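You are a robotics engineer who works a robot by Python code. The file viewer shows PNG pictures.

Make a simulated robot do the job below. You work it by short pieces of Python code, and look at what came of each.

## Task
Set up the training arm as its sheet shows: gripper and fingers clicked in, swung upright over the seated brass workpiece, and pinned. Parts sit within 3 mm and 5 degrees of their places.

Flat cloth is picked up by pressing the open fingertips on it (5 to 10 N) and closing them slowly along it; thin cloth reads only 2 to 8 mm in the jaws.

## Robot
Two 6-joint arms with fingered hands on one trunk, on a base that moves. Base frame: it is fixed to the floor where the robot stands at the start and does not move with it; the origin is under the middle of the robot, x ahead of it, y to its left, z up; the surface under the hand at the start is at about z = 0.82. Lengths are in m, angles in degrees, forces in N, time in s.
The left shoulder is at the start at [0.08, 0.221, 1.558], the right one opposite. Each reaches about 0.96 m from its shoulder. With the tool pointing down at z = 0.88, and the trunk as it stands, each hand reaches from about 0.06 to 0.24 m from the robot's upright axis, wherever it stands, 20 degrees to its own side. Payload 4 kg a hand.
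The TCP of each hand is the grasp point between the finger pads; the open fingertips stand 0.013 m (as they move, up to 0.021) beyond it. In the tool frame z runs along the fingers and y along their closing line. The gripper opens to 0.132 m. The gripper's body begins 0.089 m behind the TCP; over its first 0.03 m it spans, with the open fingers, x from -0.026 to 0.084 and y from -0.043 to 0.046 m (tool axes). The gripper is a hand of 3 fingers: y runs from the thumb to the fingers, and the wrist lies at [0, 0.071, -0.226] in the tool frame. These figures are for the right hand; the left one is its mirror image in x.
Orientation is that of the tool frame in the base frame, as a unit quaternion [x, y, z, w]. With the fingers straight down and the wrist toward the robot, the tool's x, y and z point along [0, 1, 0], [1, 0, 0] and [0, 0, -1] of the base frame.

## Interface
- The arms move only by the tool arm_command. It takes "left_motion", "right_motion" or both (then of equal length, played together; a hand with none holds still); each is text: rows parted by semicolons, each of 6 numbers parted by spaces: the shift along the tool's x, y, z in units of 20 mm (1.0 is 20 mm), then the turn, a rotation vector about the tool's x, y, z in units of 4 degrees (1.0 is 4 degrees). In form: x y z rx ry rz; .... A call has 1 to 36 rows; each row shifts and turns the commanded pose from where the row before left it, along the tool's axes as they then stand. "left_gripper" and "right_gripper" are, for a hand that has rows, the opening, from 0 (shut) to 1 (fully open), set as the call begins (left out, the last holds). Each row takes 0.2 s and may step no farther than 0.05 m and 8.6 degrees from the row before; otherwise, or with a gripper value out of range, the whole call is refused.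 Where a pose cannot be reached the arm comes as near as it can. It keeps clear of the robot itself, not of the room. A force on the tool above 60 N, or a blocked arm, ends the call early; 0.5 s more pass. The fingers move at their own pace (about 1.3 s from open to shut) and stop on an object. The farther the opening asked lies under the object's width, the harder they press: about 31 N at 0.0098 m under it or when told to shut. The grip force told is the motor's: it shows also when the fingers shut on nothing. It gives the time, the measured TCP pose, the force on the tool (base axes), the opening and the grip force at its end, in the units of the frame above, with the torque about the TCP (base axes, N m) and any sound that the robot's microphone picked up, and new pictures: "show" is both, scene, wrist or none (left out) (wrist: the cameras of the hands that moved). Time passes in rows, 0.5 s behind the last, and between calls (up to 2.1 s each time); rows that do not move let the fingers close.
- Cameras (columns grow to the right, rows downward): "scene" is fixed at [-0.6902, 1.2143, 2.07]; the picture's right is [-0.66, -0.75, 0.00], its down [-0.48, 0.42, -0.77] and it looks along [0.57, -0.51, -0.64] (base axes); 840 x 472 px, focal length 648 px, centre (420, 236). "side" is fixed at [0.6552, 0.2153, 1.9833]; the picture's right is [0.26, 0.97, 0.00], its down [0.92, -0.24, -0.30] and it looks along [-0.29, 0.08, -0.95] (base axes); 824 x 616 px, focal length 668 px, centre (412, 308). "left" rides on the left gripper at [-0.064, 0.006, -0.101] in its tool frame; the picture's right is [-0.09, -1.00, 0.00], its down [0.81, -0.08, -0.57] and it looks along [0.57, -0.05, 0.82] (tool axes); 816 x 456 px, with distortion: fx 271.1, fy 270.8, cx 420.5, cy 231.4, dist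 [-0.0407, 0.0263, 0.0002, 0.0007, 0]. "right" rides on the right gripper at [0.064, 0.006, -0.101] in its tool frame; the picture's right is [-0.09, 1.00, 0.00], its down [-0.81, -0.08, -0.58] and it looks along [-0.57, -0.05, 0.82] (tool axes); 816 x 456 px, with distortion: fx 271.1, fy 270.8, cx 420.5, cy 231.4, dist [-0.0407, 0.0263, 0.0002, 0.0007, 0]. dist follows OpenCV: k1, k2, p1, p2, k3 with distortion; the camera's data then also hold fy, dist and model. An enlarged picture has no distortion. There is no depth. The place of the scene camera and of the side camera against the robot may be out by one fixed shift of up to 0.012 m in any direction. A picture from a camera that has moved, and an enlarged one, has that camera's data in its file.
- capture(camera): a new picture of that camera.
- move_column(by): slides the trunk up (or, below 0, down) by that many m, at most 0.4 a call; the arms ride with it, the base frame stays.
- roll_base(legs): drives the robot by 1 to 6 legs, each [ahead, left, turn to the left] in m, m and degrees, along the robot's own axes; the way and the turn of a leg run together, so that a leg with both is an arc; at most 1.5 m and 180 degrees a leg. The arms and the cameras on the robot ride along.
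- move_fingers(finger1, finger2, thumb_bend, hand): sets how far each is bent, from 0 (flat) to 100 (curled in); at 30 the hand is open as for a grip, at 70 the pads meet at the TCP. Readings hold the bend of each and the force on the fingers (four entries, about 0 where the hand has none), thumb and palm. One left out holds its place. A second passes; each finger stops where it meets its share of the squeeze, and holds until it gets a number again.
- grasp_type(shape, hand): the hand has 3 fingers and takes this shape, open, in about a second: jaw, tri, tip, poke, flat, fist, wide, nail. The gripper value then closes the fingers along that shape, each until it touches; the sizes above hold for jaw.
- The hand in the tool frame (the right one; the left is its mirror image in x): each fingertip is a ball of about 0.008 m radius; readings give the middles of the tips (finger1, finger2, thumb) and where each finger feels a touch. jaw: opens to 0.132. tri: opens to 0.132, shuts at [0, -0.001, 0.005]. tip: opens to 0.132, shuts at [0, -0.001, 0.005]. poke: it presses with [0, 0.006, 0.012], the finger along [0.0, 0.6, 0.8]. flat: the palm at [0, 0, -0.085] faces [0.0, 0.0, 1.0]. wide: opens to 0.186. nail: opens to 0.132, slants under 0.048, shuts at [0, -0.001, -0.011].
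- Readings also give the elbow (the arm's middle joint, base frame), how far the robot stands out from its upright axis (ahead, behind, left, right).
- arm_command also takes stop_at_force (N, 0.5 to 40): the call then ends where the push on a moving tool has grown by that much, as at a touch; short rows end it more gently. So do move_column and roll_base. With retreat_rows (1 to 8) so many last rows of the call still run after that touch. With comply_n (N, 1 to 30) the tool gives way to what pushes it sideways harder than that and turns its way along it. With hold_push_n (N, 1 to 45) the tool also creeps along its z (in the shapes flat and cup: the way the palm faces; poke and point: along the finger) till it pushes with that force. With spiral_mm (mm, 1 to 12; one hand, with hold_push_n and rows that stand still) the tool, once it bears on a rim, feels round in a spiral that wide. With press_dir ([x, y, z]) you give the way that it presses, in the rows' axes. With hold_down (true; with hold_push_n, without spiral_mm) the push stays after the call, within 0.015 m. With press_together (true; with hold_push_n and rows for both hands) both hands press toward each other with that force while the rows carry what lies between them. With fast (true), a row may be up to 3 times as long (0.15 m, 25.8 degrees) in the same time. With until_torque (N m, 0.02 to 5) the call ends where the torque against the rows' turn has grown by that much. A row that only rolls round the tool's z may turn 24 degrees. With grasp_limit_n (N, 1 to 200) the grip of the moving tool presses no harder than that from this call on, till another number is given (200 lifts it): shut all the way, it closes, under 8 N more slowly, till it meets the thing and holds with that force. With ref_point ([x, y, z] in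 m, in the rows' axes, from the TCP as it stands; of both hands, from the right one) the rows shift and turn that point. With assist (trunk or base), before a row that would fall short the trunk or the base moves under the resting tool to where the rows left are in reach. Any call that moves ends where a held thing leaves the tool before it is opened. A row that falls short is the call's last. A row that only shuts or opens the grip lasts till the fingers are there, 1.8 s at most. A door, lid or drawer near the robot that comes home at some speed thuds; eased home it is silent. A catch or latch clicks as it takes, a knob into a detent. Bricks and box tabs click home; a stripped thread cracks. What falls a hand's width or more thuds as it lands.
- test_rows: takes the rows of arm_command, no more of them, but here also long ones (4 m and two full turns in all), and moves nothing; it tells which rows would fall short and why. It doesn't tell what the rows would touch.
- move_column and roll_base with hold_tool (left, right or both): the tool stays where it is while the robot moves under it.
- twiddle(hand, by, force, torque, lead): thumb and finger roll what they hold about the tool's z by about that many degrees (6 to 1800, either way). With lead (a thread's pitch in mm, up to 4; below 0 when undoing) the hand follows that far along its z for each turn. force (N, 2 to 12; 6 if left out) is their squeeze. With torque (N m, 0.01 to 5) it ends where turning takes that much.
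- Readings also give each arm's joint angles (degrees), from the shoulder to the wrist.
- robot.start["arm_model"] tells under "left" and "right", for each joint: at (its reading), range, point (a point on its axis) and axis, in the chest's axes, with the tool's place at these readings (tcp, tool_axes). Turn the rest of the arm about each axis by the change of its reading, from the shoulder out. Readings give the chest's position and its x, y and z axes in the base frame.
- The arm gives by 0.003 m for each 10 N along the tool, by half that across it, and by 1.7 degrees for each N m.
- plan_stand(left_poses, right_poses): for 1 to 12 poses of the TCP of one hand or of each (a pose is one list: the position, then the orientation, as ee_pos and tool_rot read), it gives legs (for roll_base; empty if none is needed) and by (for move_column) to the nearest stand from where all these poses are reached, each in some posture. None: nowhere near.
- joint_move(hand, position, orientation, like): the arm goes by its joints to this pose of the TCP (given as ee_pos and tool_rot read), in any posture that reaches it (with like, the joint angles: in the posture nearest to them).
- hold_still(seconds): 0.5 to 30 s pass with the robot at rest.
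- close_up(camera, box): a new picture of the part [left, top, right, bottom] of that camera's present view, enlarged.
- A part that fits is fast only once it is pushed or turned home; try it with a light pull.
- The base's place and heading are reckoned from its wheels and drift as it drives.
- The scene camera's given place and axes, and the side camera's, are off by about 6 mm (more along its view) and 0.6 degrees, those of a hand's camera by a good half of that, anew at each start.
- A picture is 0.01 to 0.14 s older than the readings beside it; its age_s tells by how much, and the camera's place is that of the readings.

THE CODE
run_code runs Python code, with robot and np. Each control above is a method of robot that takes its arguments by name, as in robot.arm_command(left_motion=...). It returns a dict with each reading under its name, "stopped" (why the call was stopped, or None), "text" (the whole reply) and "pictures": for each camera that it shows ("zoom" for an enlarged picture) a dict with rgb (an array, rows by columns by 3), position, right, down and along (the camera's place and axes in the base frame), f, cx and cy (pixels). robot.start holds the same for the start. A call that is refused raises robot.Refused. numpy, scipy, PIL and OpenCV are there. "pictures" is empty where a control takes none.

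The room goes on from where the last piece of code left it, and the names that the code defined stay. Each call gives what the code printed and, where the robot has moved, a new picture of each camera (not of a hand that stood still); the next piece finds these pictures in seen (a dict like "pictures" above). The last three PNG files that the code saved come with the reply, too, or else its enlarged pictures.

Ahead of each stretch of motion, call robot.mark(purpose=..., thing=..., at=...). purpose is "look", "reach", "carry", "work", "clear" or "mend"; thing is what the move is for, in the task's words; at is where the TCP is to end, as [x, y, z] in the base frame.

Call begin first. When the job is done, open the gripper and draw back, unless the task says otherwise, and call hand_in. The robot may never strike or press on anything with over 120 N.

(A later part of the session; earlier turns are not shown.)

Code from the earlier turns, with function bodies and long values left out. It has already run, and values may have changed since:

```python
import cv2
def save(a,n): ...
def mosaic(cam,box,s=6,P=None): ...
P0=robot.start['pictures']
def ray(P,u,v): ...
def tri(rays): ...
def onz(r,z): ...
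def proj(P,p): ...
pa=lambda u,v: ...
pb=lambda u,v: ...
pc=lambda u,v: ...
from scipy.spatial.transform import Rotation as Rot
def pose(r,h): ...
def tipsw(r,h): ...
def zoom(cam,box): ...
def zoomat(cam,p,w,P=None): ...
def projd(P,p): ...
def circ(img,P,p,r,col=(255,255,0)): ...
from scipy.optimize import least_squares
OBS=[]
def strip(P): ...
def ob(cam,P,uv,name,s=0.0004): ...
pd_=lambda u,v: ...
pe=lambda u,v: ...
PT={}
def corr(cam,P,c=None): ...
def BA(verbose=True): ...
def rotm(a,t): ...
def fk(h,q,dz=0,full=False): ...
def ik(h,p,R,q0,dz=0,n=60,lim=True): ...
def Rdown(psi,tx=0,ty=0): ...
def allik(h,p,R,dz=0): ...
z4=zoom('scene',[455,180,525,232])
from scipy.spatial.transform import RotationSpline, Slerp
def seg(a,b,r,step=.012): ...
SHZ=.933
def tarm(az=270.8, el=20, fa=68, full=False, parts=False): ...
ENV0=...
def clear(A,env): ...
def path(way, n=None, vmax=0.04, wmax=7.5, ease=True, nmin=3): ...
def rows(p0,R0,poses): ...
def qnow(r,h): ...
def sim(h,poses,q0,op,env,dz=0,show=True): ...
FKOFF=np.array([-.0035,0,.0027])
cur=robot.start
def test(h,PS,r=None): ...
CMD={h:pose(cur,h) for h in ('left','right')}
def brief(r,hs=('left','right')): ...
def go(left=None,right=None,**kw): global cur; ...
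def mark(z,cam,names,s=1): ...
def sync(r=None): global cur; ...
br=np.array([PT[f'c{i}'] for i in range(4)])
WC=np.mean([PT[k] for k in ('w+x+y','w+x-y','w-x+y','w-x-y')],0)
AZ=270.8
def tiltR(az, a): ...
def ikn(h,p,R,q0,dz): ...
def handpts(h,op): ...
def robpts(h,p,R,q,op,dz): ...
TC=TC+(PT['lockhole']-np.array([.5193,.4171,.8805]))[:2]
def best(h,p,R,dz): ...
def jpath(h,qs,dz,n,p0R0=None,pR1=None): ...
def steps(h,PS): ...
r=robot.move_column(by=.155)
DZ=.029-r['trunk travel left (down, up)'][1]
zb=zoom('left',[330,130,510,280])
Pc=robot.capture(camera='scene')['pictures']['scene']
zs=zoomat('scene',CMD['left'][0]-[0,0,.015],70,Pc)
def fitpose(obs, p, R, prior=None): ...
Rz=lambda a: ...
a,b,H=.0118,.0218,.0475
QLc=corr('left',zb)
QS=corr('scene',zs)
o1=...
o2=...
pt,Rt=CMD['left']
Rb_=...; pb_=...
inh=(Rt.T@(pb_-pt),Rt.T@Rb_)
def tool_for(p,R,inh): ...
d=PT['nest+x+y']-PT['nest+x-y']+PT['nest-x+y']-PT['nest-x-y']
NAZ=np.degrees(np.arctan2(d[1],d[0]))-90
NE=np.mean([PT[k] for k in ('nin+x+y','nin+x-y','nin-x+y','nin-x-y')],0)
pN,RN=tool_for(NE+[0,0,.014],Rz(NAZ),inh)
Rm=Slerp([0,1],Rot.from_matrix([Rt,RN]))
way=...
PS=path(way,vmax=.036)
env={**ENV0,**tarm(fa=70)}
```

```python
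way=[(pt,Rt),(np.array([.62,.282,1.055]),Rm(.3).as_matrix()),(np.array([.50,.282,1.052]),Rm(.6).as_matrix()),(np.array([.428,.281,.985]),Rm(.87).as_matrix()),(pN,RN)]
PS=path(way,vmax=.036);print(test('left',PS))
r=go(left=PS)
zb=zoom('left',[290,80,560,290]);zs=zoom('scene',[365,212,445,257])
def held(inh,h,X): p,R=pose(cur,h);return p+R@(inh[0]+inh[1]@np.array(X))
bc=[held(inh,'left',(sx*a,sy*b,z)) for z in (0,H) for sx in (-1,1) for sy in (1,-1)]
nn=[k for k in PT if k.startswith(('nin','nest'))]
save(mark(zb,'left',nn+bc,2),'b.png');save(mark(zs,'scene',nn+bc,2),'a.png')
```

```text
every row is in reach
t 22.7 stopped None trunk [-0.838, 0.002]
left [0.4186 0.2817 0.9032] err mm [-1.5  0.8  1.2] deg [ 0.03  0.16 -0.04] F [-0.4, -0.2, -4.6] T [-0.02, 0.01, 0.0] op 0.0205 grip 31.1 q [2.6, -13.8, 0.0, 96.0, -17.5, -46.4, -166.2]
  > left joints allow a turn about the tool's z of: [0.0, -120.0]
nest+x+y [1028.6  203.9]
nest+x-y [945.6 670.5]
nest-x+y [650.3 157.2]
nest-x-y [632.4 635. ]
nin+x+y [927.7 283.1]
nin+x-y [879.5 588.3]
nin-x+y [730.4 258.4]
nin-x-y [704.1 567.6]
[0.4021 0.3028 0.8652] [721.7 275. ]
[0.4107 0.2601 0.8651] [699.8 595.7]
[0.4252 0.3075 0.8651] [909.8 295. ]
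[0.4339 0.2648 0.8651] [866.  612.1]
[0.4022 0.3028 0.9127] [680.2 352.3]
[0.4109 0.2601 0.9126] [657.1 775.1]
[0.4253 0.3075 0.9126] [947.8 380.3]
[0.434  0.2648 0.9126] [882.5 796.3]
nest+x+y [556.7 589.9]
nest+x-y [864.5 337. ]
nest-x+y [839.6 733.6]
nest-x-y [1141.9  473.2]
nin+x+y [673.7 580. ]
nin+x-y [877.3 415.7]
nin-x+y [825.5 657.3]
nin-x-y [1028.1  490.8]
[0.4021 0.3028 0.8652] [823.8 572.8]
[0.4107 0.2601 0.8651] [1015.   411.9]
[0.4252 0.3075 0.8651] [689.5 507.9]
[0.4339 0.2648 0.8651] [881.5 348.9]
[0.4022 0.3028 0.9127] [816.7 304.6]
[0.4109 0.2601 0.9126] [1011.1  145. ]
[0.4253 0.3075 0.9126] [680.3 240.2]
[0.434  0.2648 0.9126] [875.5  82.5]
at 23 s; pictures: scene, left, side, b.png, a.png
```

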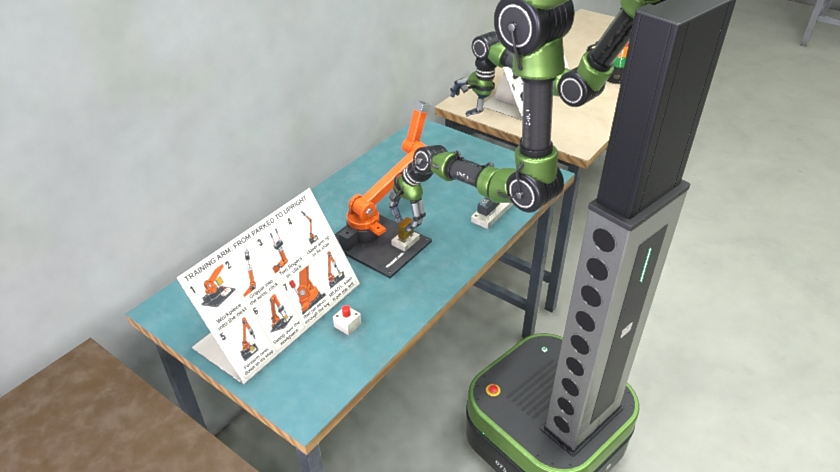

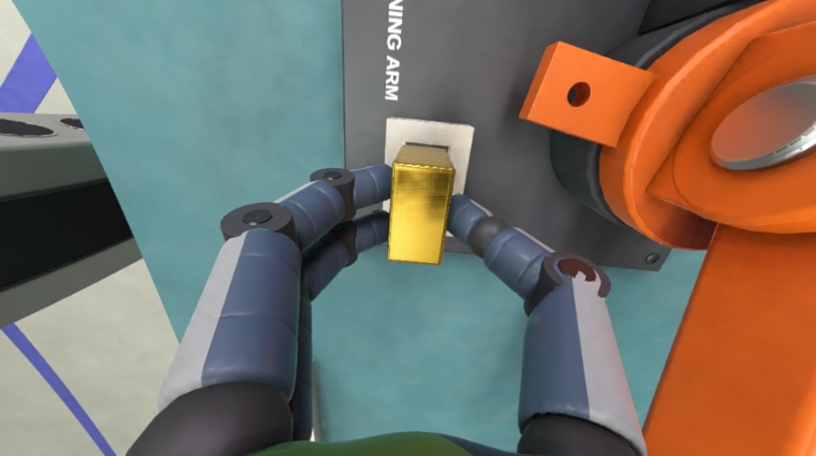

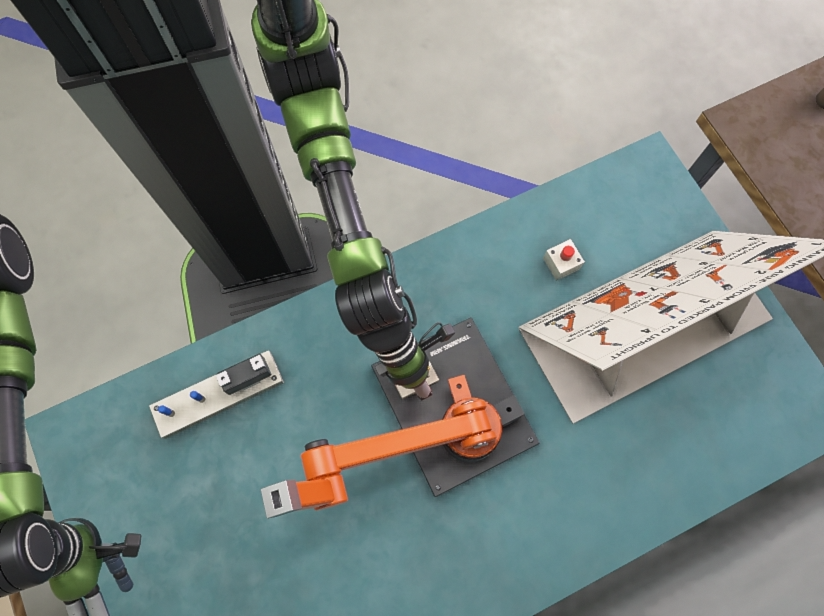

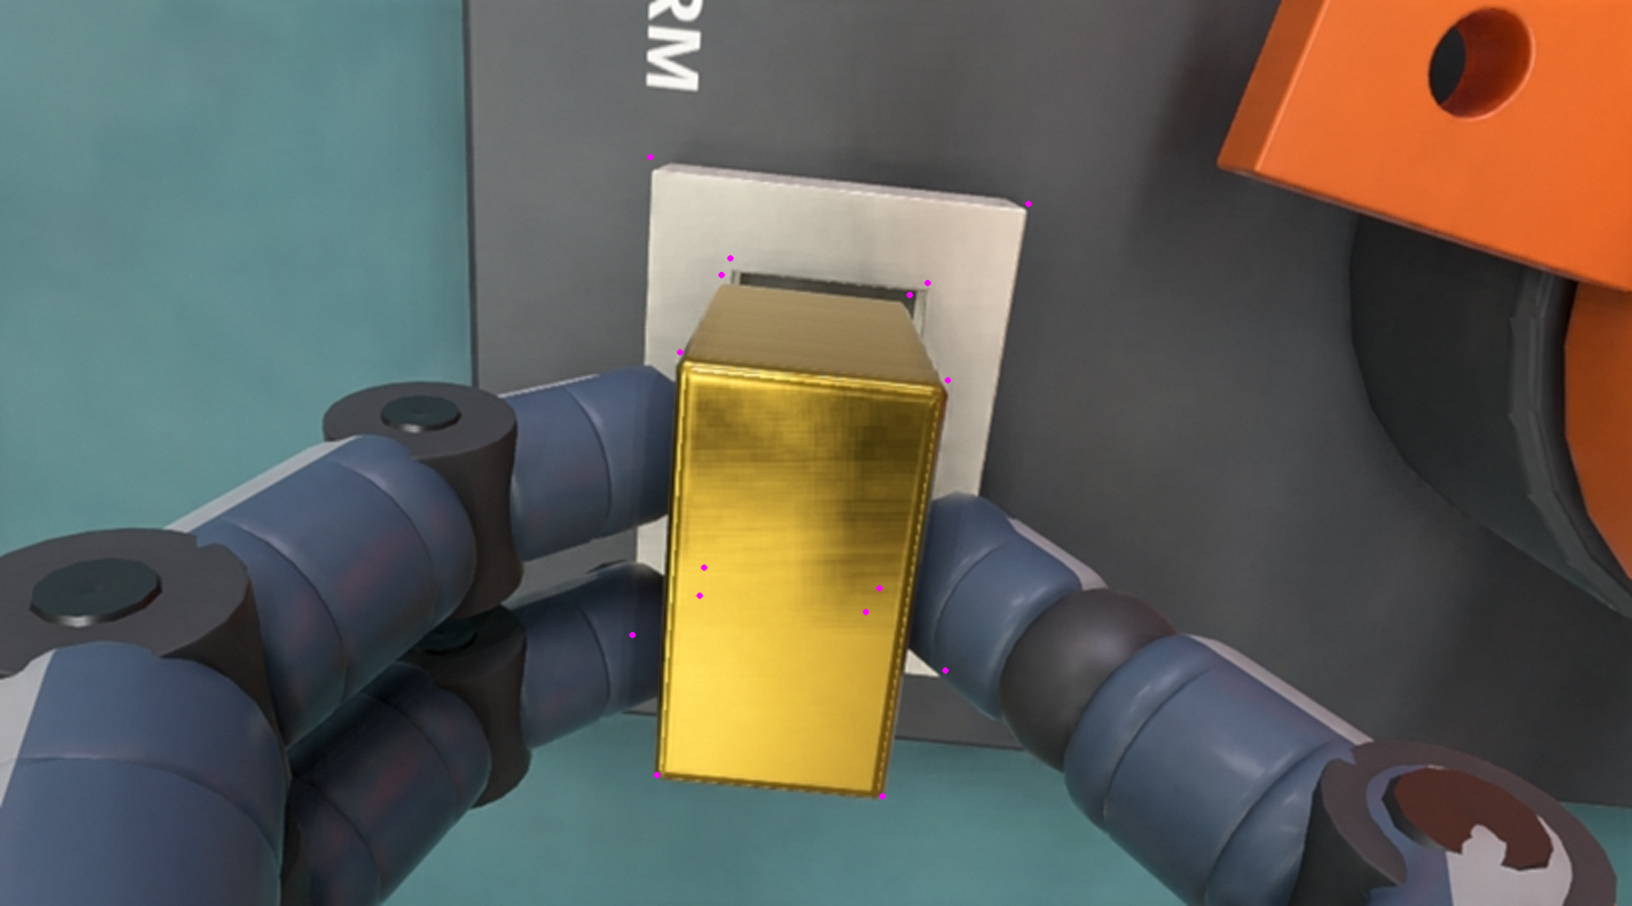

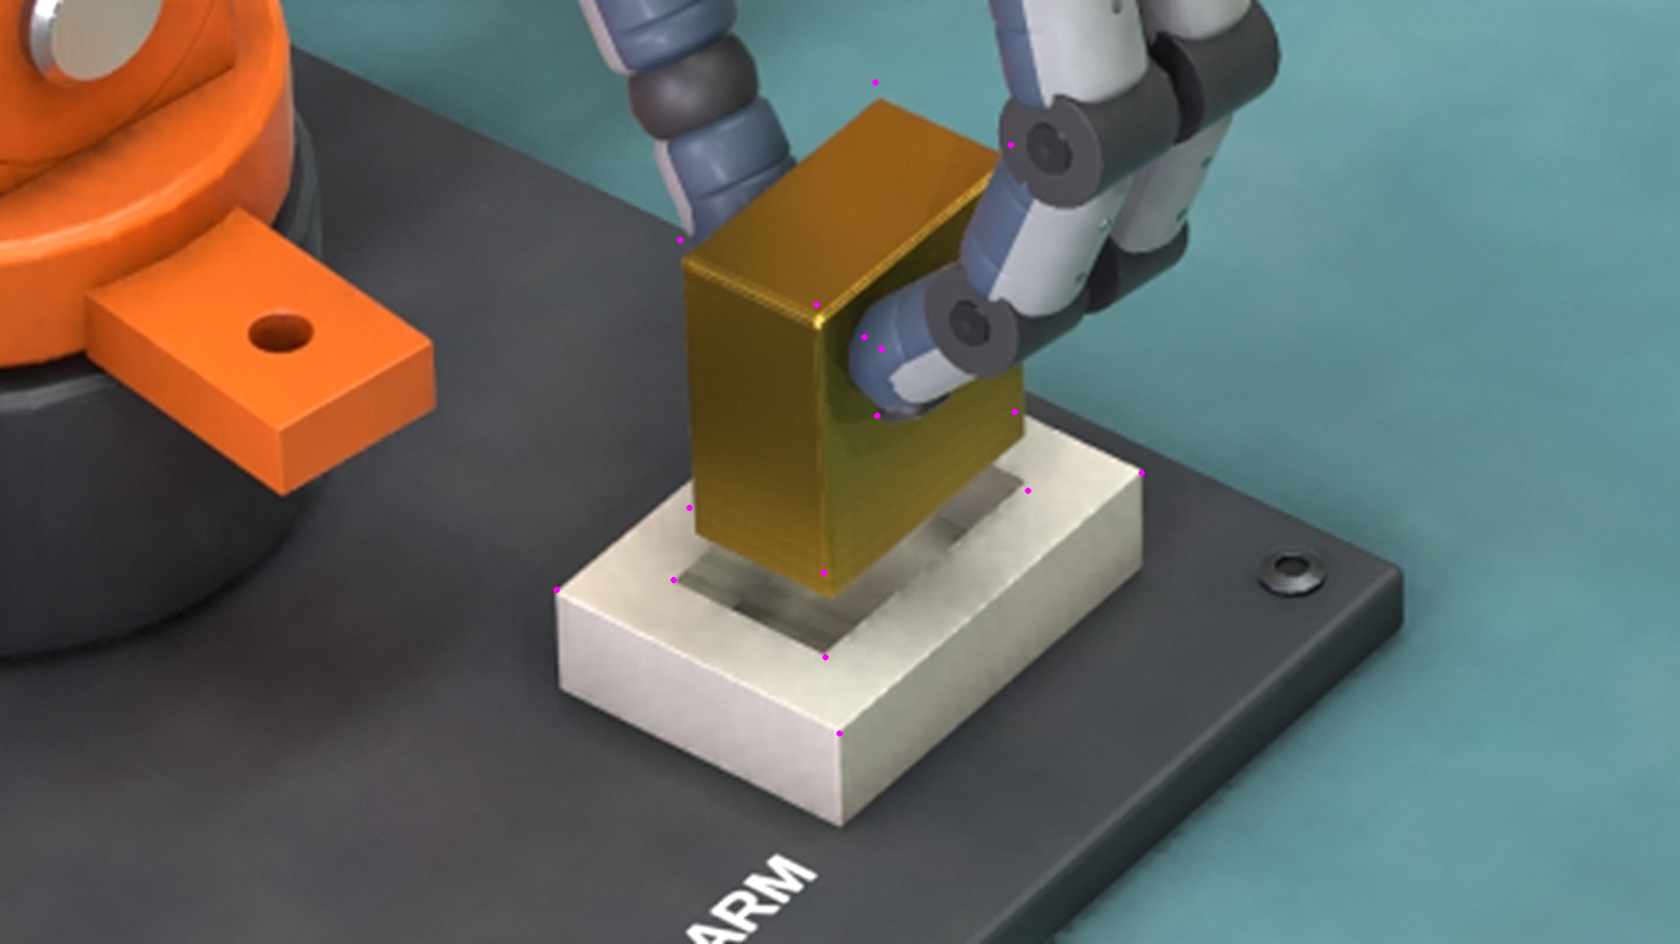

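```python
for k,uv in (('nest+x+y',(1026,209)),('nest-x+y',(653,172)),('nin-x+y',(733,269)),('nin+x+y',(927,290)),('lughole',(1480,63)),('lug-x-y',(1256,172))): ob('left',zb,np.array(uv)/2,k,.0003)
OBS[:]=[o for o in OBS if not (o[0]=='scene' and o[4].startswith(('nest','nin','lug')) and o[4]!='nin+x-y')]
for k,uv in (('nest+x+y',(557,594)),('nest-x+y',(840,733)),('nest-x-y',(1142,472)),('nin+x+y',(677,580)),('nin-x+y',(824,652)),('nin-x-y',(1024,482)),('lughole',(281,332)),('lug-x-y',(432,343)),('lug-x+y',(282,430))): ob('scene',zs,np.array(uv)/2,k,.0003)
BA()
NE=np.mean([PT[k] for k in ('nin+x+y','nin+x-y','nin-x+y','nin-x-y')],0);print(NE,[PT[k] for k in ('nin+x+y','nin+x-y','nin-x+y','nin-x-y')])
QLc=corr('left',zb);QS=corr('scene',zs)
o1=[(QLc,np.array(uv)/2,X,.0003) for uv,X in (((680,362),(-a,b,H)),((947,389),(a,b,H)),((883,798),(a,-b,H)),((657,777),(-a,-b,H)),((724,284),(-a,b,.0005)),((905,302),(a,b,.0005)))]
o2=[(QS,np.array(uv)/2,X,.0003) for uv,X in (((683,259),(a,b,H)),((820,324),(-a,b,H)),((880,98),(a,-b,H)),((696,533),(a,b,.0005)),((832,599),(-a,b,.0005)),((1024,434),(-a,-b,.0005)))]
pb_,Rb_=fitpose(o1+o2,NE+[0,0,.014],Rz(NAZ));print(pb_,Rot.from_matrix(Rb_).as_euler('xyz',degrees=True),(pb_-NE)*1000)
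```

```text
scene [-0.13 -0.1   0.15] [  4.7   3.7 -10.7]
side [ 0.05 -0.05 -0.26] [ 1.  -6.2  5.5]
left [ 0.04  0.24 -0.06] [ 0.   2.2 -1.1]
right [-0.09 -0.09 -0.43] [ 0.6  1.7 -8.5]
rms 0.00037889265245486106
   scene tip0right0 1.68
   side tip0right2 1.6
   scene tip0right2 1.08
   scene tray-x-y_b 1.02
   side nest-x+y 0.94
   left tip0left0 0.93
[0.4201 0.2824 0.8506] [array([0.4288, 0.3073, 0.8505]), array([0.4375, 0.2626, 0.8505]), array([0.4026, 0.3022, 0.8507]), array([0.4116, 0.2572, 0.8507])]
res mm [0.62 0.31 0.89 0.84 0.57 0.31 0.36 0.1  0.85 0.78 1.1  0.44]
[0.4176 0.2825 0.8614] [ 0.2794  0.8812 11.3257] [-2.473   0.1605 10.8528]
at 23 s; pictures: none, as the robot has not moved
```

```python
sync();pt,Rt=CMD['left'];inh=(Rt.T@(pb_-pt),Rt.T@Rb_)
Rgoal=Rot.from_rotvec(.5*Rot.from_matrix(Rz(NAZ)@Rb_.T).as_rotvec()).as_matrix()@Rb_
PS=[tool_for(np.r_[NE[:2]-[.0002,0],z],Rgoal,inh) for z in (.857,.852,.847,.842,.838,.835,.833,.831,.829)]
r=go(left=PS,stop_at_force=6)
print(held(inh,'left',(0,0,0)))
zs=zoom('scene',[365,212,445,257]);save(zs['rgb'],'a.png')
```

```text
t 24.8 stopped stopped in row 8 (left hand): the force on the tool changed by as much as was asked; the commanded pose now lies on the row's line, as far along as the tool got trunk [-0.837, 0.003]
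left [0.4209 0.282  0.8784] err mm [0.4 0.4 7.6] deg [ 0.1  -0.02 -0.13] F [-2.6, 0.4, -2.7] T [0.01, 0.08, 0.0] op 0.0203 grip 31.2 q [2.5, -12.6, 0.0, 90.9, -19.1, -42.2, -164.1]
  > left joints allow a turn about the tool's z of: [0.0, -140.0]
  > stopped in row 8 (left hand): the force on the tool changed by as much as was asked; the commanded pose now lies on the row's line, as far along as the tool got
[0.4203 0.2828 0.8366]
at 25 s; pictures: scene, left, side, a.png
```

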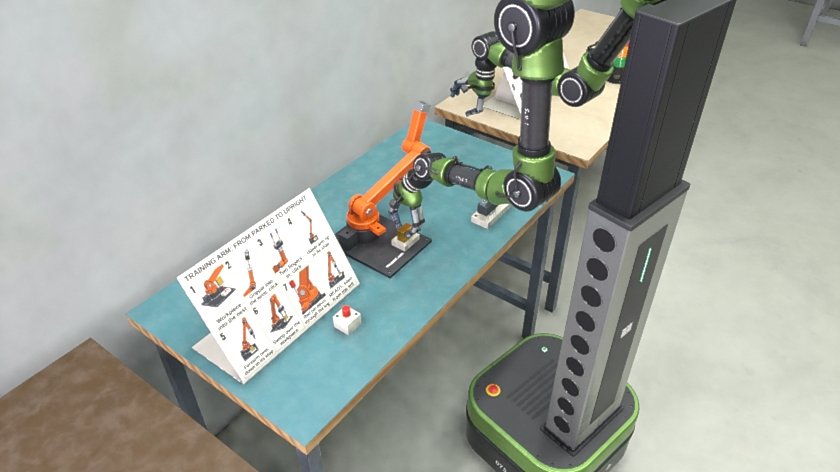

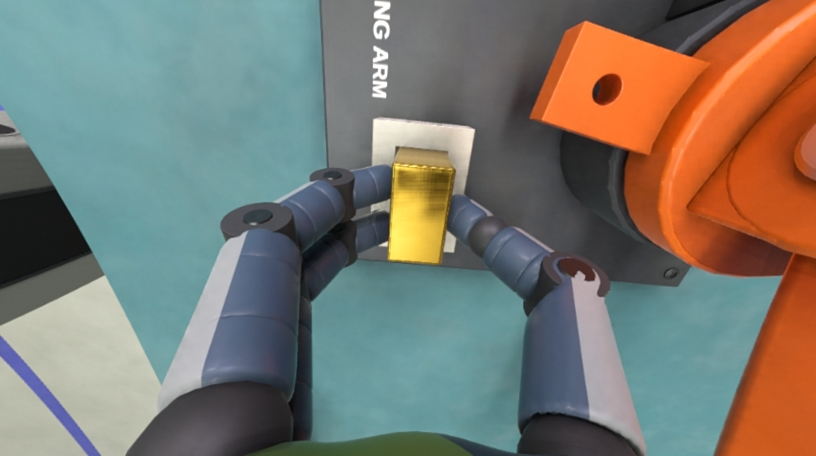

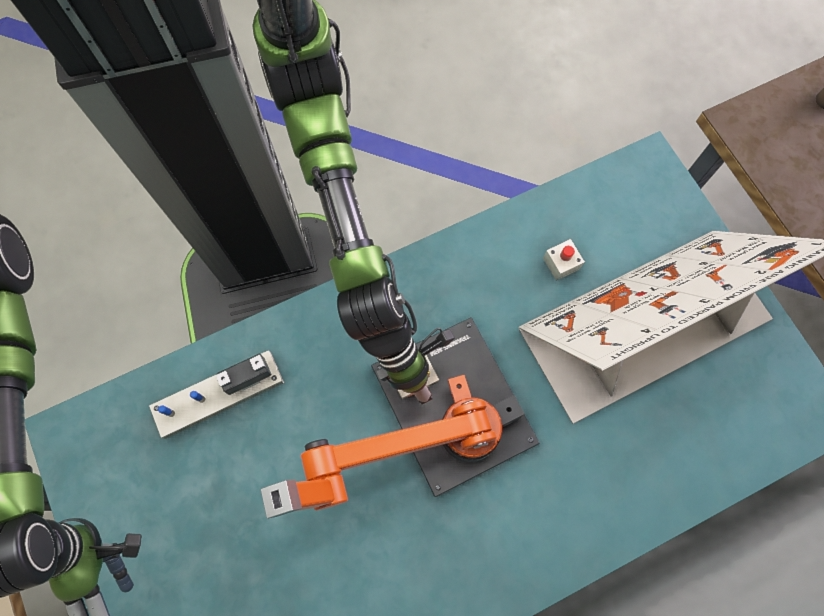

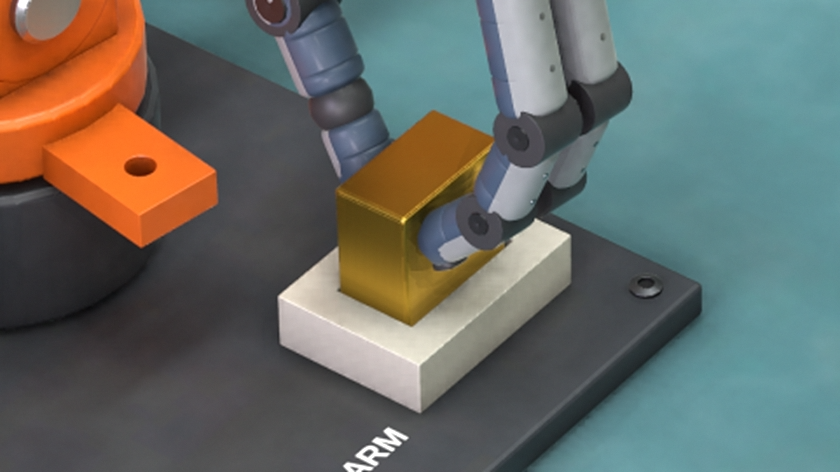

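```python
sync();DZ=.029-cur['trunk travel left (down, up)'][1]
def frame(az,el):
    u=np.array([np.cos(np.radians(az)),np.sin(np.radians(az)),0]);w=np.array([-u[1],u[0],0]);Z=np.array([0,0,1.])
    c,s=np.cos(np.radians(el)),np.sin(np.radians(el));return c*u+s*Z,-s*u+c*Z,w
def uagrip(az,el,r=.19,sg=1,yaw=0,pit=0):
    e,t,w=frame(az,el);R=np.array([np.cross(sg*t,w),sg*t,w]).T@Rot.from_euler('yx',[yaw,pit],degrees=True).as_matrix()
    return np.r_[TC,SHZ]+r*e-.0045*R[:,2],R
for sg in (1,-1):
  for yaw in (-30,0,30):
    print('sg',sg,'yaw',yaw)
    s=allik('left',uagrip(AZ,20,sg=sg,yaw=yaw)[0]+FKOFF,uagrip(AZ,20,sg=sg,yaw=yaw)[1],DZ)
    for q in s:
        L=[];mn=(9,'')
        for az,el in [(AZ,e) for e in (20,30,40,50,60)]+[(x,60) for x in np.linspace(AZ,191.5,9)[1:]]:
            p,R=uagrip(az,el,sg=sg,yaw=yaw);q,e=ik('left',p+FKOFF,R,q,DZ)
            en={**ENV0,**tarm(az,el,el+50 if el<60 else -90,True)};en.pop('ua');c=clear(robpts('left',p,R,q,.03,DZ),en);k=min(c,key=c.get);mn=min(mn,(round(c[k],3),k,az,el))
            L.append((q.round().astype(int).tolist(),int(e*1000)))
        print('  ',L[0],L[4],L[8],L[-1],mn)
```

```text
sg 1 yaw -30
   ([17, -10, 74, 73, -51, -81], 0) ([30, -7, 73, 95, -79, -66], 0) ([41, 14, 47, 70, -115, -76], 56) ([38, 33, 29, 27, -115, -108], 142) (-0.042, 'sheet', np.float64(201.4125), 60)
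   ([17, -10, 74, -107, 51, 99], 0) ([30, -7, 73, -85, 79, 114], 0) ([41, 14, 47, -110, 115, 104], 56) ([38, 33, 29, -153, 115, 72], 142) (-0.042, 'sheet', np.float64(201.4125), 60)
sg 1 yaw 0
   ([-8, -19, 89, 19, -19, 3], 0) ([22, -20, 102, 73, -57, -21], 0) ([44, -4, 88, 66, -115, -40], 1) ([44, 26, 50, 34, -115, -79], 172) (0.011, 'sheet', np.float64(191.5), 60)
sg 1 yaw 30
   ([-28, -11, 90, -36, -50, 83], 0) ([7, -19, 118, 31, -60, 40], 0) ([37, -12, 113, 50, -108, -10], 0) ([45, 10, 92, 35, -115, -50], 178) (0.017, 'fa', np.float64(191.5), 60)
   ([-28, -11, 90, 144, 50, -97], 0) ([3, -21, 126, 164, 63, -132], 256) ([42, -23, 147, 164, 115, -172], 505) ([70, -26, 147, 164, 115, -172], 765) (0.017, 'fa', np.float64(191.5), 60)
sg -1 yaw -30
   ([-36, 5, 46, -119, -99, -31], 0) ([-19, -16, 104, -90, -69, -39], 0) ([24, -42, 115, -130, -10, 0], 202) ([72, 124, 2, -164, -115, 172], 1121) (0.01, 'fa', np.float64(191.5), 60)
   ([-36, 5, 46, 61, 99, 149], 0) ([-19, -16, 104, 90, 69, 141], 0) ([28, -30, 113, 107, -19, 121], 0) ([54, -5, 94, 90, -84, 138], 0) (0.01, 'fa', np.float64(191.5), 60)
sg -1 yaw 0
   ([-19, -1, 44, -152, -90, 2], 0) ([-8, -18, 88, -128, -59, 15], 0) ([107, -31, 63, -164, -99, 128], 713) ([107, 7, 2, -164, -115, 149], 820) (0.016, 'fa', np.float64(191.5), 60)
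sg -1 yaw 30
at 25 s; pictures: none, as the robot has not moved
```

```python
GC=(PT['ghole+y']+PT['ghole-y'])/2;d=PT['ghole+y']-PT['ghole-y'];print(GC,np.degrees(np.arctan2(d[1],d[0])))
Q4=corr('scene',z4);SD=corr('side',P0['side']);Rg=Rz(11.5);G0=np.r_[GC[:2],PT['tray+x+y'][2]];print(G0)
for nm,a_,b_ in (('body top -x+y',(393,254),pc(960,187)),('body top +x+y',(309,220),pc(1024,333)),('body bot +x+y',(304,292),pc(1052,360)),('blk+ top +x+y',(329,192),pc(998,286)),('blk+ top -x+y',(380,210),pc(961,201))):
    p=tri([ray(Q4,*a_),ray(SD,*b_)])[0];print(nm,Rg.T@(p-G0))
for nm,uv in (('flange -x+y',(421,325)),('flange -x-y',(475,277))): print(nm,Rg.T@(onz(ray(Q4,*uv),G0[2])-G0))
for nm,uv in (('flange +x+y',pc(968,413)),('flange +x-y',pc(822,484))): print(nm,Rg.T@(onz(ray(SD,*uv),G0[2])-G0))
def occl(A,cam,p):
    o=corr(cam,P0[cam])['position'];d=(p-o)/np.linalg.norm(p-o);v=A[:,:3]-o;t=v@d
    m=t<np.linalg.norm(p-o);return float((np.linalg.norm(v-np.outer(t,d),axis=1)-A[:,3])[m].min()) if m.any() else 1.
env={**ENV0,**tarm(fa=70),'brass':seg(np.r_[NE[:2],.866]+.011*Rz(NAZ)[:,1],np.r_[NE[:2],.866]-.011*Rz(NAZ)[:,1],.018)}
for qe in ([15,-30,112,0,-35,0],[20,-32,116,20,-35,0],[25,-30,116,30,-45,0],[15,-35,115,15,-35,0]):
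    p,R=fk('left',qe,DZ);A=robpts('left',p,R,qe,.06,DZ);print(qe,p,R[:,2],R[:,1],{k:round(v,3) for k,v in clear(A,env).items() if v<.06},[round(occl(A,c,t),3) for c in ('scene','side') for t in (WC,GC)])
```

```text
[0.3496 0.0046 0.9033] 101.61961299670804
[0.3496 0.0046 0.8428]
body top -x+y [-0.0166  0.0389  0.0463]
body top +x+y [0.0173 0.0386 0.0447]
body bot +x+y [0.0169 0.0388 0.0148]
blk+ top +x+y [0.0101 0.039  0.0598]
blk+ top -x+y [-0.0096  0.039   0.0611]
flange -x+y [-0.0152  0.0139  0.    ]
flange -x-y [-0.0158 -0.0198  0.    ]
flange +x+y [ 0.0156  0.0168 -0.    ]
flange +x-y [ 0.0162 -0.0173 -0.    ]
[15, -30, 112, 0, -35, 0] [0.466  0.3249 1.0739] [ 0.9646  0.2585 -0.0522] [0.0505 0.0134 0.9986] {} [0.139, -0.002, 0.263, 0.167]
[20, -32, 116, 20, -35, 0] [0.4557 0.3398 1.102 ] [ 0.9288  0.3698 -0.0226] [-0.1061  0.3238  0.9402] {} [0.12, 0.004, 0.248, 0.172]
[25, -30, 116, 30, -45, 0] [0.4577 0.348  1.0866] [ 0.9143  0.3783 -0.1447] [-0.0772  0.5134  0.8546] {} [0.115, 0.005, 0.253, 0.184]
[15, -35, 115, 15, -35, 0] [0.4353 0.3031 1.0711] [ 0.9559  0.2795 -0.0899] [0.0117 0.2699 0.9628] {} [0.141, -0.004, 0.272, 0.153]
at 25 s; pictures: none, as the robot has not moved
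```

```python
def solve(h,p,R,q0): 
    q,e=ik(h,p+FKOFF,R,q0,DZ);assert e<2e-3,(q,e);return q
def pad(PS,n,first=None,lead=0):
    PS=[first]*lead+list(PS);return PS+[PS[-1]]*(n-len(PS))
sync();pL,RL=CMD['left'];qL=qnow(cur,'left')
q1=solve('left',pL+[-.004,0,.055],RL,qL)
up=[(pL+[0,0,.008],RL),(pL+[-.001,0,.028],RL)]
q1=solve('left',up[-1][0],RL,qL)
PL=up+jpath('left',[q1,[6,-20,104,-14,-45,-140],[19,-31,110,14,-35,0]],DZ,26,p0R0=up[-1])
print(steps('left',PL))
sim('left',PL,qL,.05,env,DZ)
RG=Rdown(11.6,-4,15);GG=G0+[0,0,.031];pGr=GG-.004*RG[:,2]
RGp=Rdown(11.6,-11,15);pGp=GG+[0,0,.05]-.004*RGp[:,2]
qR=qnow(cur,'right');qp=solve('right',pGp,RGp,[-28,5,72,23,-108,13]);print(qp,solve('right',pGr,RG,qp))
qm=solve('right',np.array([.45,-.04,.985]),Rdown(8,-26,10),qp);print(qm)
PR=jpath('right',[qR,qm,qp],DZ,15,pR1=(pGp,RGp));print(steps('right',PR))
sim('right',PR,qR,.06,env,DZ)
PL2=pad(PL,30,CMD['left'],2);PR2=pad(PR,30,CMD['right'],15)
print(robot.test_rows(left_motion=rows(*CMD['left'],PL2),right_motion=rows(*CMD['right'],PR2))['text'])
```

```text
(np.float64(0.020024984394500803), np.float64(8.679390317592302))
0 [0.421 0.282 0.886] [   3  -13   93  -18  -44 -165] err 0.0 brass 8
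1 [0.42  0.282 0.906] [   3  -14   97  -17  -47 -166] err 0.0 ua 21
2 [0.418 0.279 0.907] [   3  -15   98  -17  -47 -164] err 0.0 brass 21
3 [0.414 0.272 0.91 ] [   4  -16  100  -16  -46 -159] err 0.0 brass 19
4 [0.41  0.263 0.915] [   5  -18  102  -16  -46 -152] err 0.0 brass 21
5 [0.408 0.255 0.92 ] [   5  -19  103  -15  -45 -145] err 0.0 brass 24
6 [0.408 0.246 0.923] [   6  -20  104  -14  -45 -138] err 0.0 brass 26
7 [0.41  0.238 0.926] [   7  -21  105  -13  -44 -131] err 0.0 brass 30
8 [0.412 0.23  0.93 ] [   8  -22  105  -12  -44 -124] err 0.0 brass 34
9 [0.415 0.224 0.936] [   8  -23  106  -11  -43 -118] err 0.0 brass 40
10 [0.419 0.219 0.942] [   9  -24  106   -9  -43 -111] err 0.0 brass 46
11 [0.424 0.216 0.95 ] [  10  -24  107   -8  -42 -104] err 0.0 brass 52
12 [0.429 0.214 0.958] [ 11 -25 107  -7 -42 -97] err 0.0 brass 58
13 [0.434 0.214 0.966] [ 11 -26 108  -6 -41 -90] err 0.0 brass 62
14 [0.439 0.216 0.975] [ 12 -27 108  -5 -41 -83] err 0.0 ua 62
15 [0.443 0.22  0.984] [ 13 -27 108  -3 -40 -76] err 0.0 ua 59
16 [0.448 0.225 0.993] [ 13 -28 109  -2 -40 -69] err 0.0 ua 56
17 [0.452 0.231 1.002] [ 14 -28 109  -1 -39 -63] err 0.0 ua 54
18 [0.455 0.239 1.011] [ 15 -29 109   1 -39 -56] err 0.0 ua 53
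19 [0.458 0.249 1.019] [ 15 -29 109   2 -38 -49] err 0.0 ua 54
20 [0.459 0.26  1.026] [ 16 -30 109   4 -38 -42] err 0.0 ua 55
21 [0.46  0.271 1.032] [ 16 -30 110   5 -37 -35] err 0.0 ua 58
22 [0.46  0.283 1.037] [ 17 -30 110   7 -37 -28] err 0.0 ua 62
23 [0.459 0.296 1.042] [ 18 -31 110   9 -37 -21] err 0.0 sh 65
24 [0.457 0.309 1.045] [ 18 -31 110  10 -36 -14] err 0.0 sh 64
25 [0.455 0.322 1.046] [ 18 -31 110  12 -36  -8] err 0.0 sh 63
26 [0.452 0.331 1.047] [ 19 -31 110  13 -35  -2] err 0.0 sh 63
27 [0.451 0.335 1.047] [ 19 -31 110  14 -35   0] err 0.0 sh 62
[ -29.4374   -4.2142   92.0885   21.4168 -111.9323   14.9449] [ -28.1368    1.9964   75.875    22.299  -109.432    12.0934]
[ -21.9861   -2.4547  100.3809   11.5674 -109.736    11.2772]
(np.float64(0.03178857817121081), np.float64(4.357757743195611))
0 [ 0.653 -0.17   1.028] [  -4   17   82    3 -101    0] err 0.0 fa 137
1 [ 0.634 -0.155  1.026] [  -6   14   85    3 -102    2] err 0.0 fa 125
2 [ 0.609 -0.137  1.023] [  -8   11   89    4 -103    3] err 0.0 fa 113
3 [ 0.583 -0.12   1.019] [ -10    8   92    4 -105    4] err 0.0 fa 109
4 [ 0.557 -0.104  1.014] [ -12    6   95    5 -106    6] err 0.0 fa 112
5 [ 0.532 -0.089  1.008] [ -14    3   97    6 -107    7] err 0.0 fa 119
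6 [ 0.508 -0.075  1.002] [ -16    1   99    8 -108    8] err 0.0 f1 114
7 [ 0.485 -0.063  0.995] [ -18    0  100    9 -108    9] err 0.0 f1 97
8 [ 0.465 -0.05   0.99 ] [ -20   -2  100   10 -109   10] err 0.0 trayg 82
9 [ 0.447 -0.038  0.985] [ -22   -3  100   12 -110   11] err 0.0 trayg 68
10 [ 0.428 -0.026  0.976] [ -24   -3  100   14 -111   12] err 0.0 trayg 53
11 [ 0.404 -0.015  0.962] [ -26   -4   98   16 -111   13] err 0.0 trayg 33
12 [ 0.378 -0.005  0.946] [ -28   -4   95   18 -112   14] err 0.0 trayg 18
13 [0.358 0.001 0.933] [ -29   -4   93   20 -112   15] err 0.0 trayg 15
14 [0.349 0.003 0.928] [ -29   -4   92   21 -112   15] err 0.0 trayg 18
left hand would fall short: row 27, 28, 29, 30 (row 27: the arm would meet the robot's body; short by 0.013 m and 8.0 degrees; no clear posture reaches the last pose from here; it does with the base 0.071 m ahead and 0.071 to the left; it does with the tool turned by [-4.0, 12.0, 8.0] degrees about the base axes; with assist the robot looks for a place from which the rows are in reach)
left fingertips at the last pose, as now bent (base frame): [[0.459, 0.331, 1.065], [0.451, 0.352, 1.059], [0.454, 0.332, 1.029]]
right fingertips at the last pose, as now bent (base frame): [[0.382, 0.023, 0.934], [0.388, 0.001, 0.928], [0.311, -0.003, 0.917]]
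at 25 s; pictures: scene, side
```

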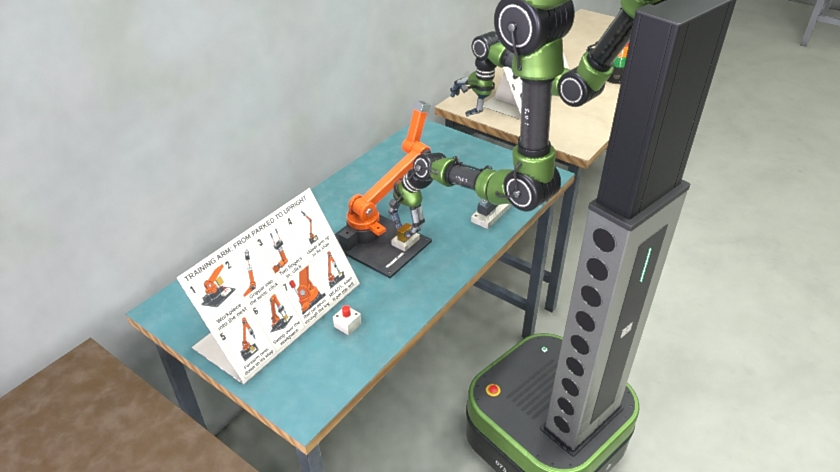

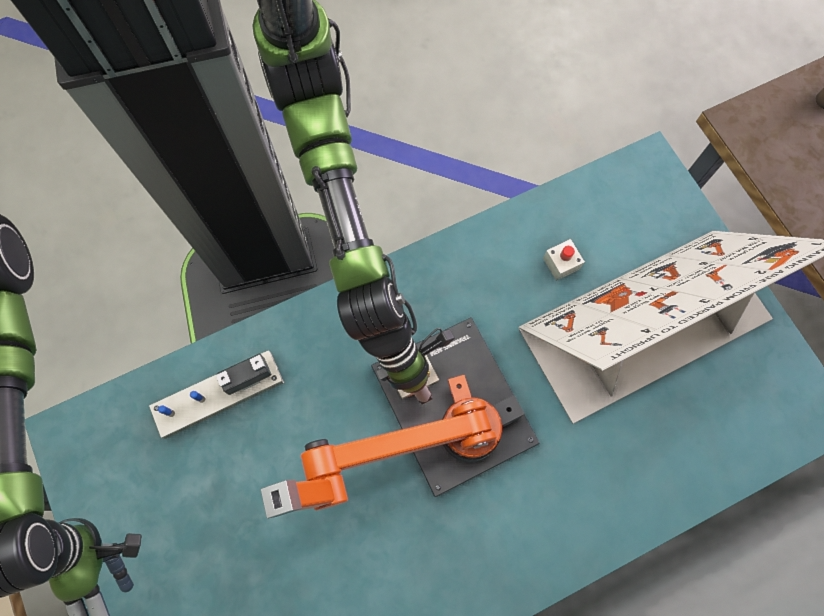

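```python
for qe in ([12,-25,108,10,-55,0],[10,-24,106,8,-55,-10],[12,-23,108,12,-60,-10]):
    PL=up+jpath('left',[q1,[6,-18,104,-14,-48,-140],qe],DZ,27,p0R0=up[-1])
    Q=sim('left',PL,qL,.05,env,DZ,show=False);p,R=PL[-1];A=robpts('left',p,R,qe,.05,DZ)
    print(qe,steps('left',PL),p,R[:,2],round(min(min(clear(robpts('left',*x,q,.05,DZ),env).values()) for x,q in zip(PL[2:],Q[2:])),3),round(min(clear(A,env).values()),3),[round(occl(A,c,t),3) for c in ('scene','side') for t in (WC,GC)])
    PL2=pad(PL,31,CMD['left'],2);PR2=pad(PR,31,CMD['right'],16)
    print(robot.test_rows(left_motion=rows(*CMD['left'],PL2),right_motion=rows(*CMD['right'],PR2))['text'].split('\n')[0])
```

```text
[12, -25, 108, 10, -55, 0] (np.float64(0.020024984394500803), np.float64(8.070493027699866)) [0.4724 0.2816 0.9991] [ 0.9168  0.149  -0.3706] 0.022 0.043 [0.124, -0.0, 0.301, 0.142]
every row is in reach
[10, -24, 106, 8, -55, -10] (np.float64(0.020024984394500803), np.float64(7.625508906340494)) [0.4774 0.257  0.9888] [ 0.9261  0.0137 -0.3771] 0.022 0.034 [0.129, -0.002, 0.294, 0.132]
every row is in reach
[12, -23, 108, 12, -60, -10] (np.float64(0.020024984394500803), np.float64(7.5734658476293015)) [0.4832 0.2599 1.0013] [ 0.9182  0.0099 -0.396 ] 0.022 0.034 [0.111, 0.004, 0.291, 0.132]
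every row is in reach
at 25 s; pictures: scene, side
```

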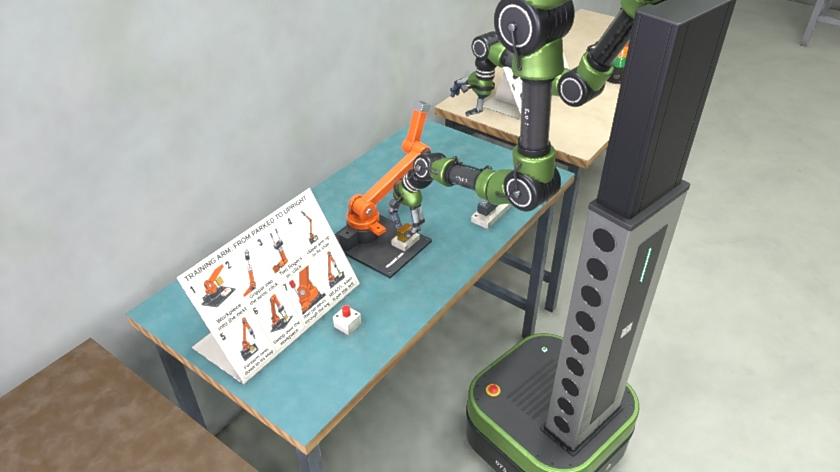

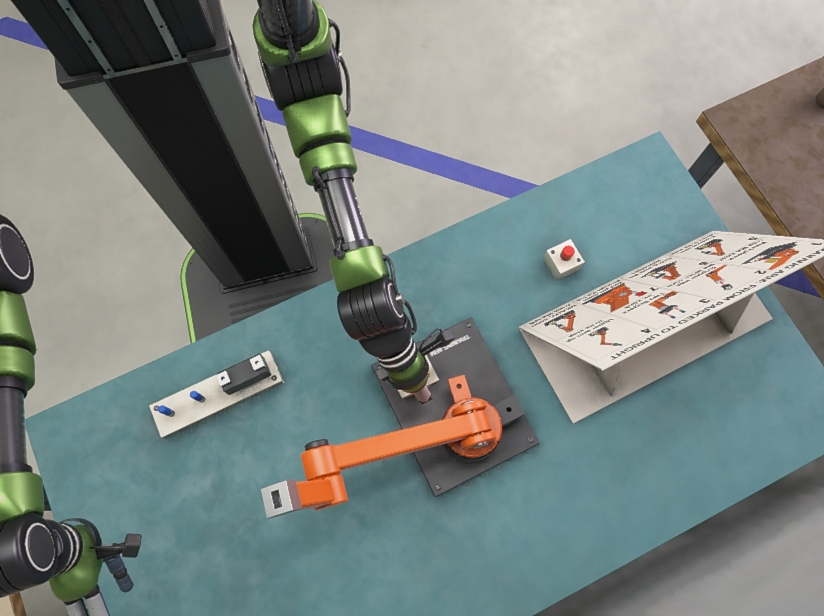

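```python
def M(purpose,thing,at): robot.mark(purpose=purpose,thing=thing,at=[round(float(x),4) for x in at])
PL=jpath('left',[q1,[6,-18,104,-14,-48,-140],[12,-25,108,10,-55,0]],DZ,26,p0R0=up[-1])
M('clear','brass workpiece',up[-1][0])
r=go(left=[CMD['left']]*2+up,left_gripper=.4)
print(steps('left',PL))
M('reach','gripper',pGr)
PR=jpath('right',[qR,qm,qp],DZ,22,pR1=(pGp,RGp))
r=go(left=PL,right=pad(PR,26,CMD['right'],4))
za=zoom('right',[250,40,650,263]);zn=zoom('scene',[365,212,445,257])
gp=[G0+Rg@np.array(x) for x in ((.01,.039,.0605),(-.01,.039,.0605),(.01,-.039,.0605),(-.01,-.039,.0605))]
save(mark(za,'right',['ghole+y','ghole-y','f1top','f2top','tscrew+y','tray+x+y','tray-x+y']+gp,2),'a.png');save(zn['rgb'],'b.png')
```

```text
t 27.2 stopped None trunk [-0.837, 0.003]
left [0.4203 0.2824 0.9065] err mm [0.4 0.4 0.1] deg [ 0.11 -0.23 -0.02] F [-0.2, 0.7, 0.7] T [0.02, 0.04, 0.01] op 0.0528 grip 0.1 q [2.6, -14.0, 0.0, 96.8, -17.5, -46.2, -166.2]
  > left joints allow a turn about the tool's z of: [0.0, -120.0]
(np.float64(0.010817336177855779), np.float64(8.397385081026346))
t 33.5 stopped None trunk [-0.837, 0.003]
left [0.4718 0.2806 0.9988] err mm [-0.6 -1.  -0.3] deg [-0.24 -0.2  -0.02] F [-0.2, 0.7, -0.2] T [0.02, -0.03, 0.01] op 0.0528 grip 0.1 q [12.1, -24.9, 0.0, 107.4, 10.4, -54.4, -0.3]
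right [0.3449 0.0032 0.9285] err mm [-4.2 -0.3  0.9] deg [-0.1   0.02 -0.14] F [0.3, 0.5, -1.2] T [-0.02, 0.04, -0.02] op 0.0606 grip 0.1 q [-29.6, -4.4, 0.0, 92.0, 21.4, -111.6, 15.2]
  > left joints allow a turn about the tool's z of: [180.0, -150.0]
  > right joints allow a turn about the tool's z of: [150.0, -180.0]
ghole+y [682.3 436.4]
ghole-y [718.7 855.7]
tscrew+y [737.8 356.1]
tray+x+y [784.5 294.3]
tray-x+y [450.8 321.4]
[0.3516 0.0448 0.9033] [753.3 355.9]
[0.332  0.0409 0.9033] [598.4 369.4]
[ 0.3672 -0.0316  0.9033] [786.8 899.9]
[ 0.3476 -0.0356  0.9033] [658.  919.6]
at 34 s; pictures: scene, right, left, side, a.png, b.png
```

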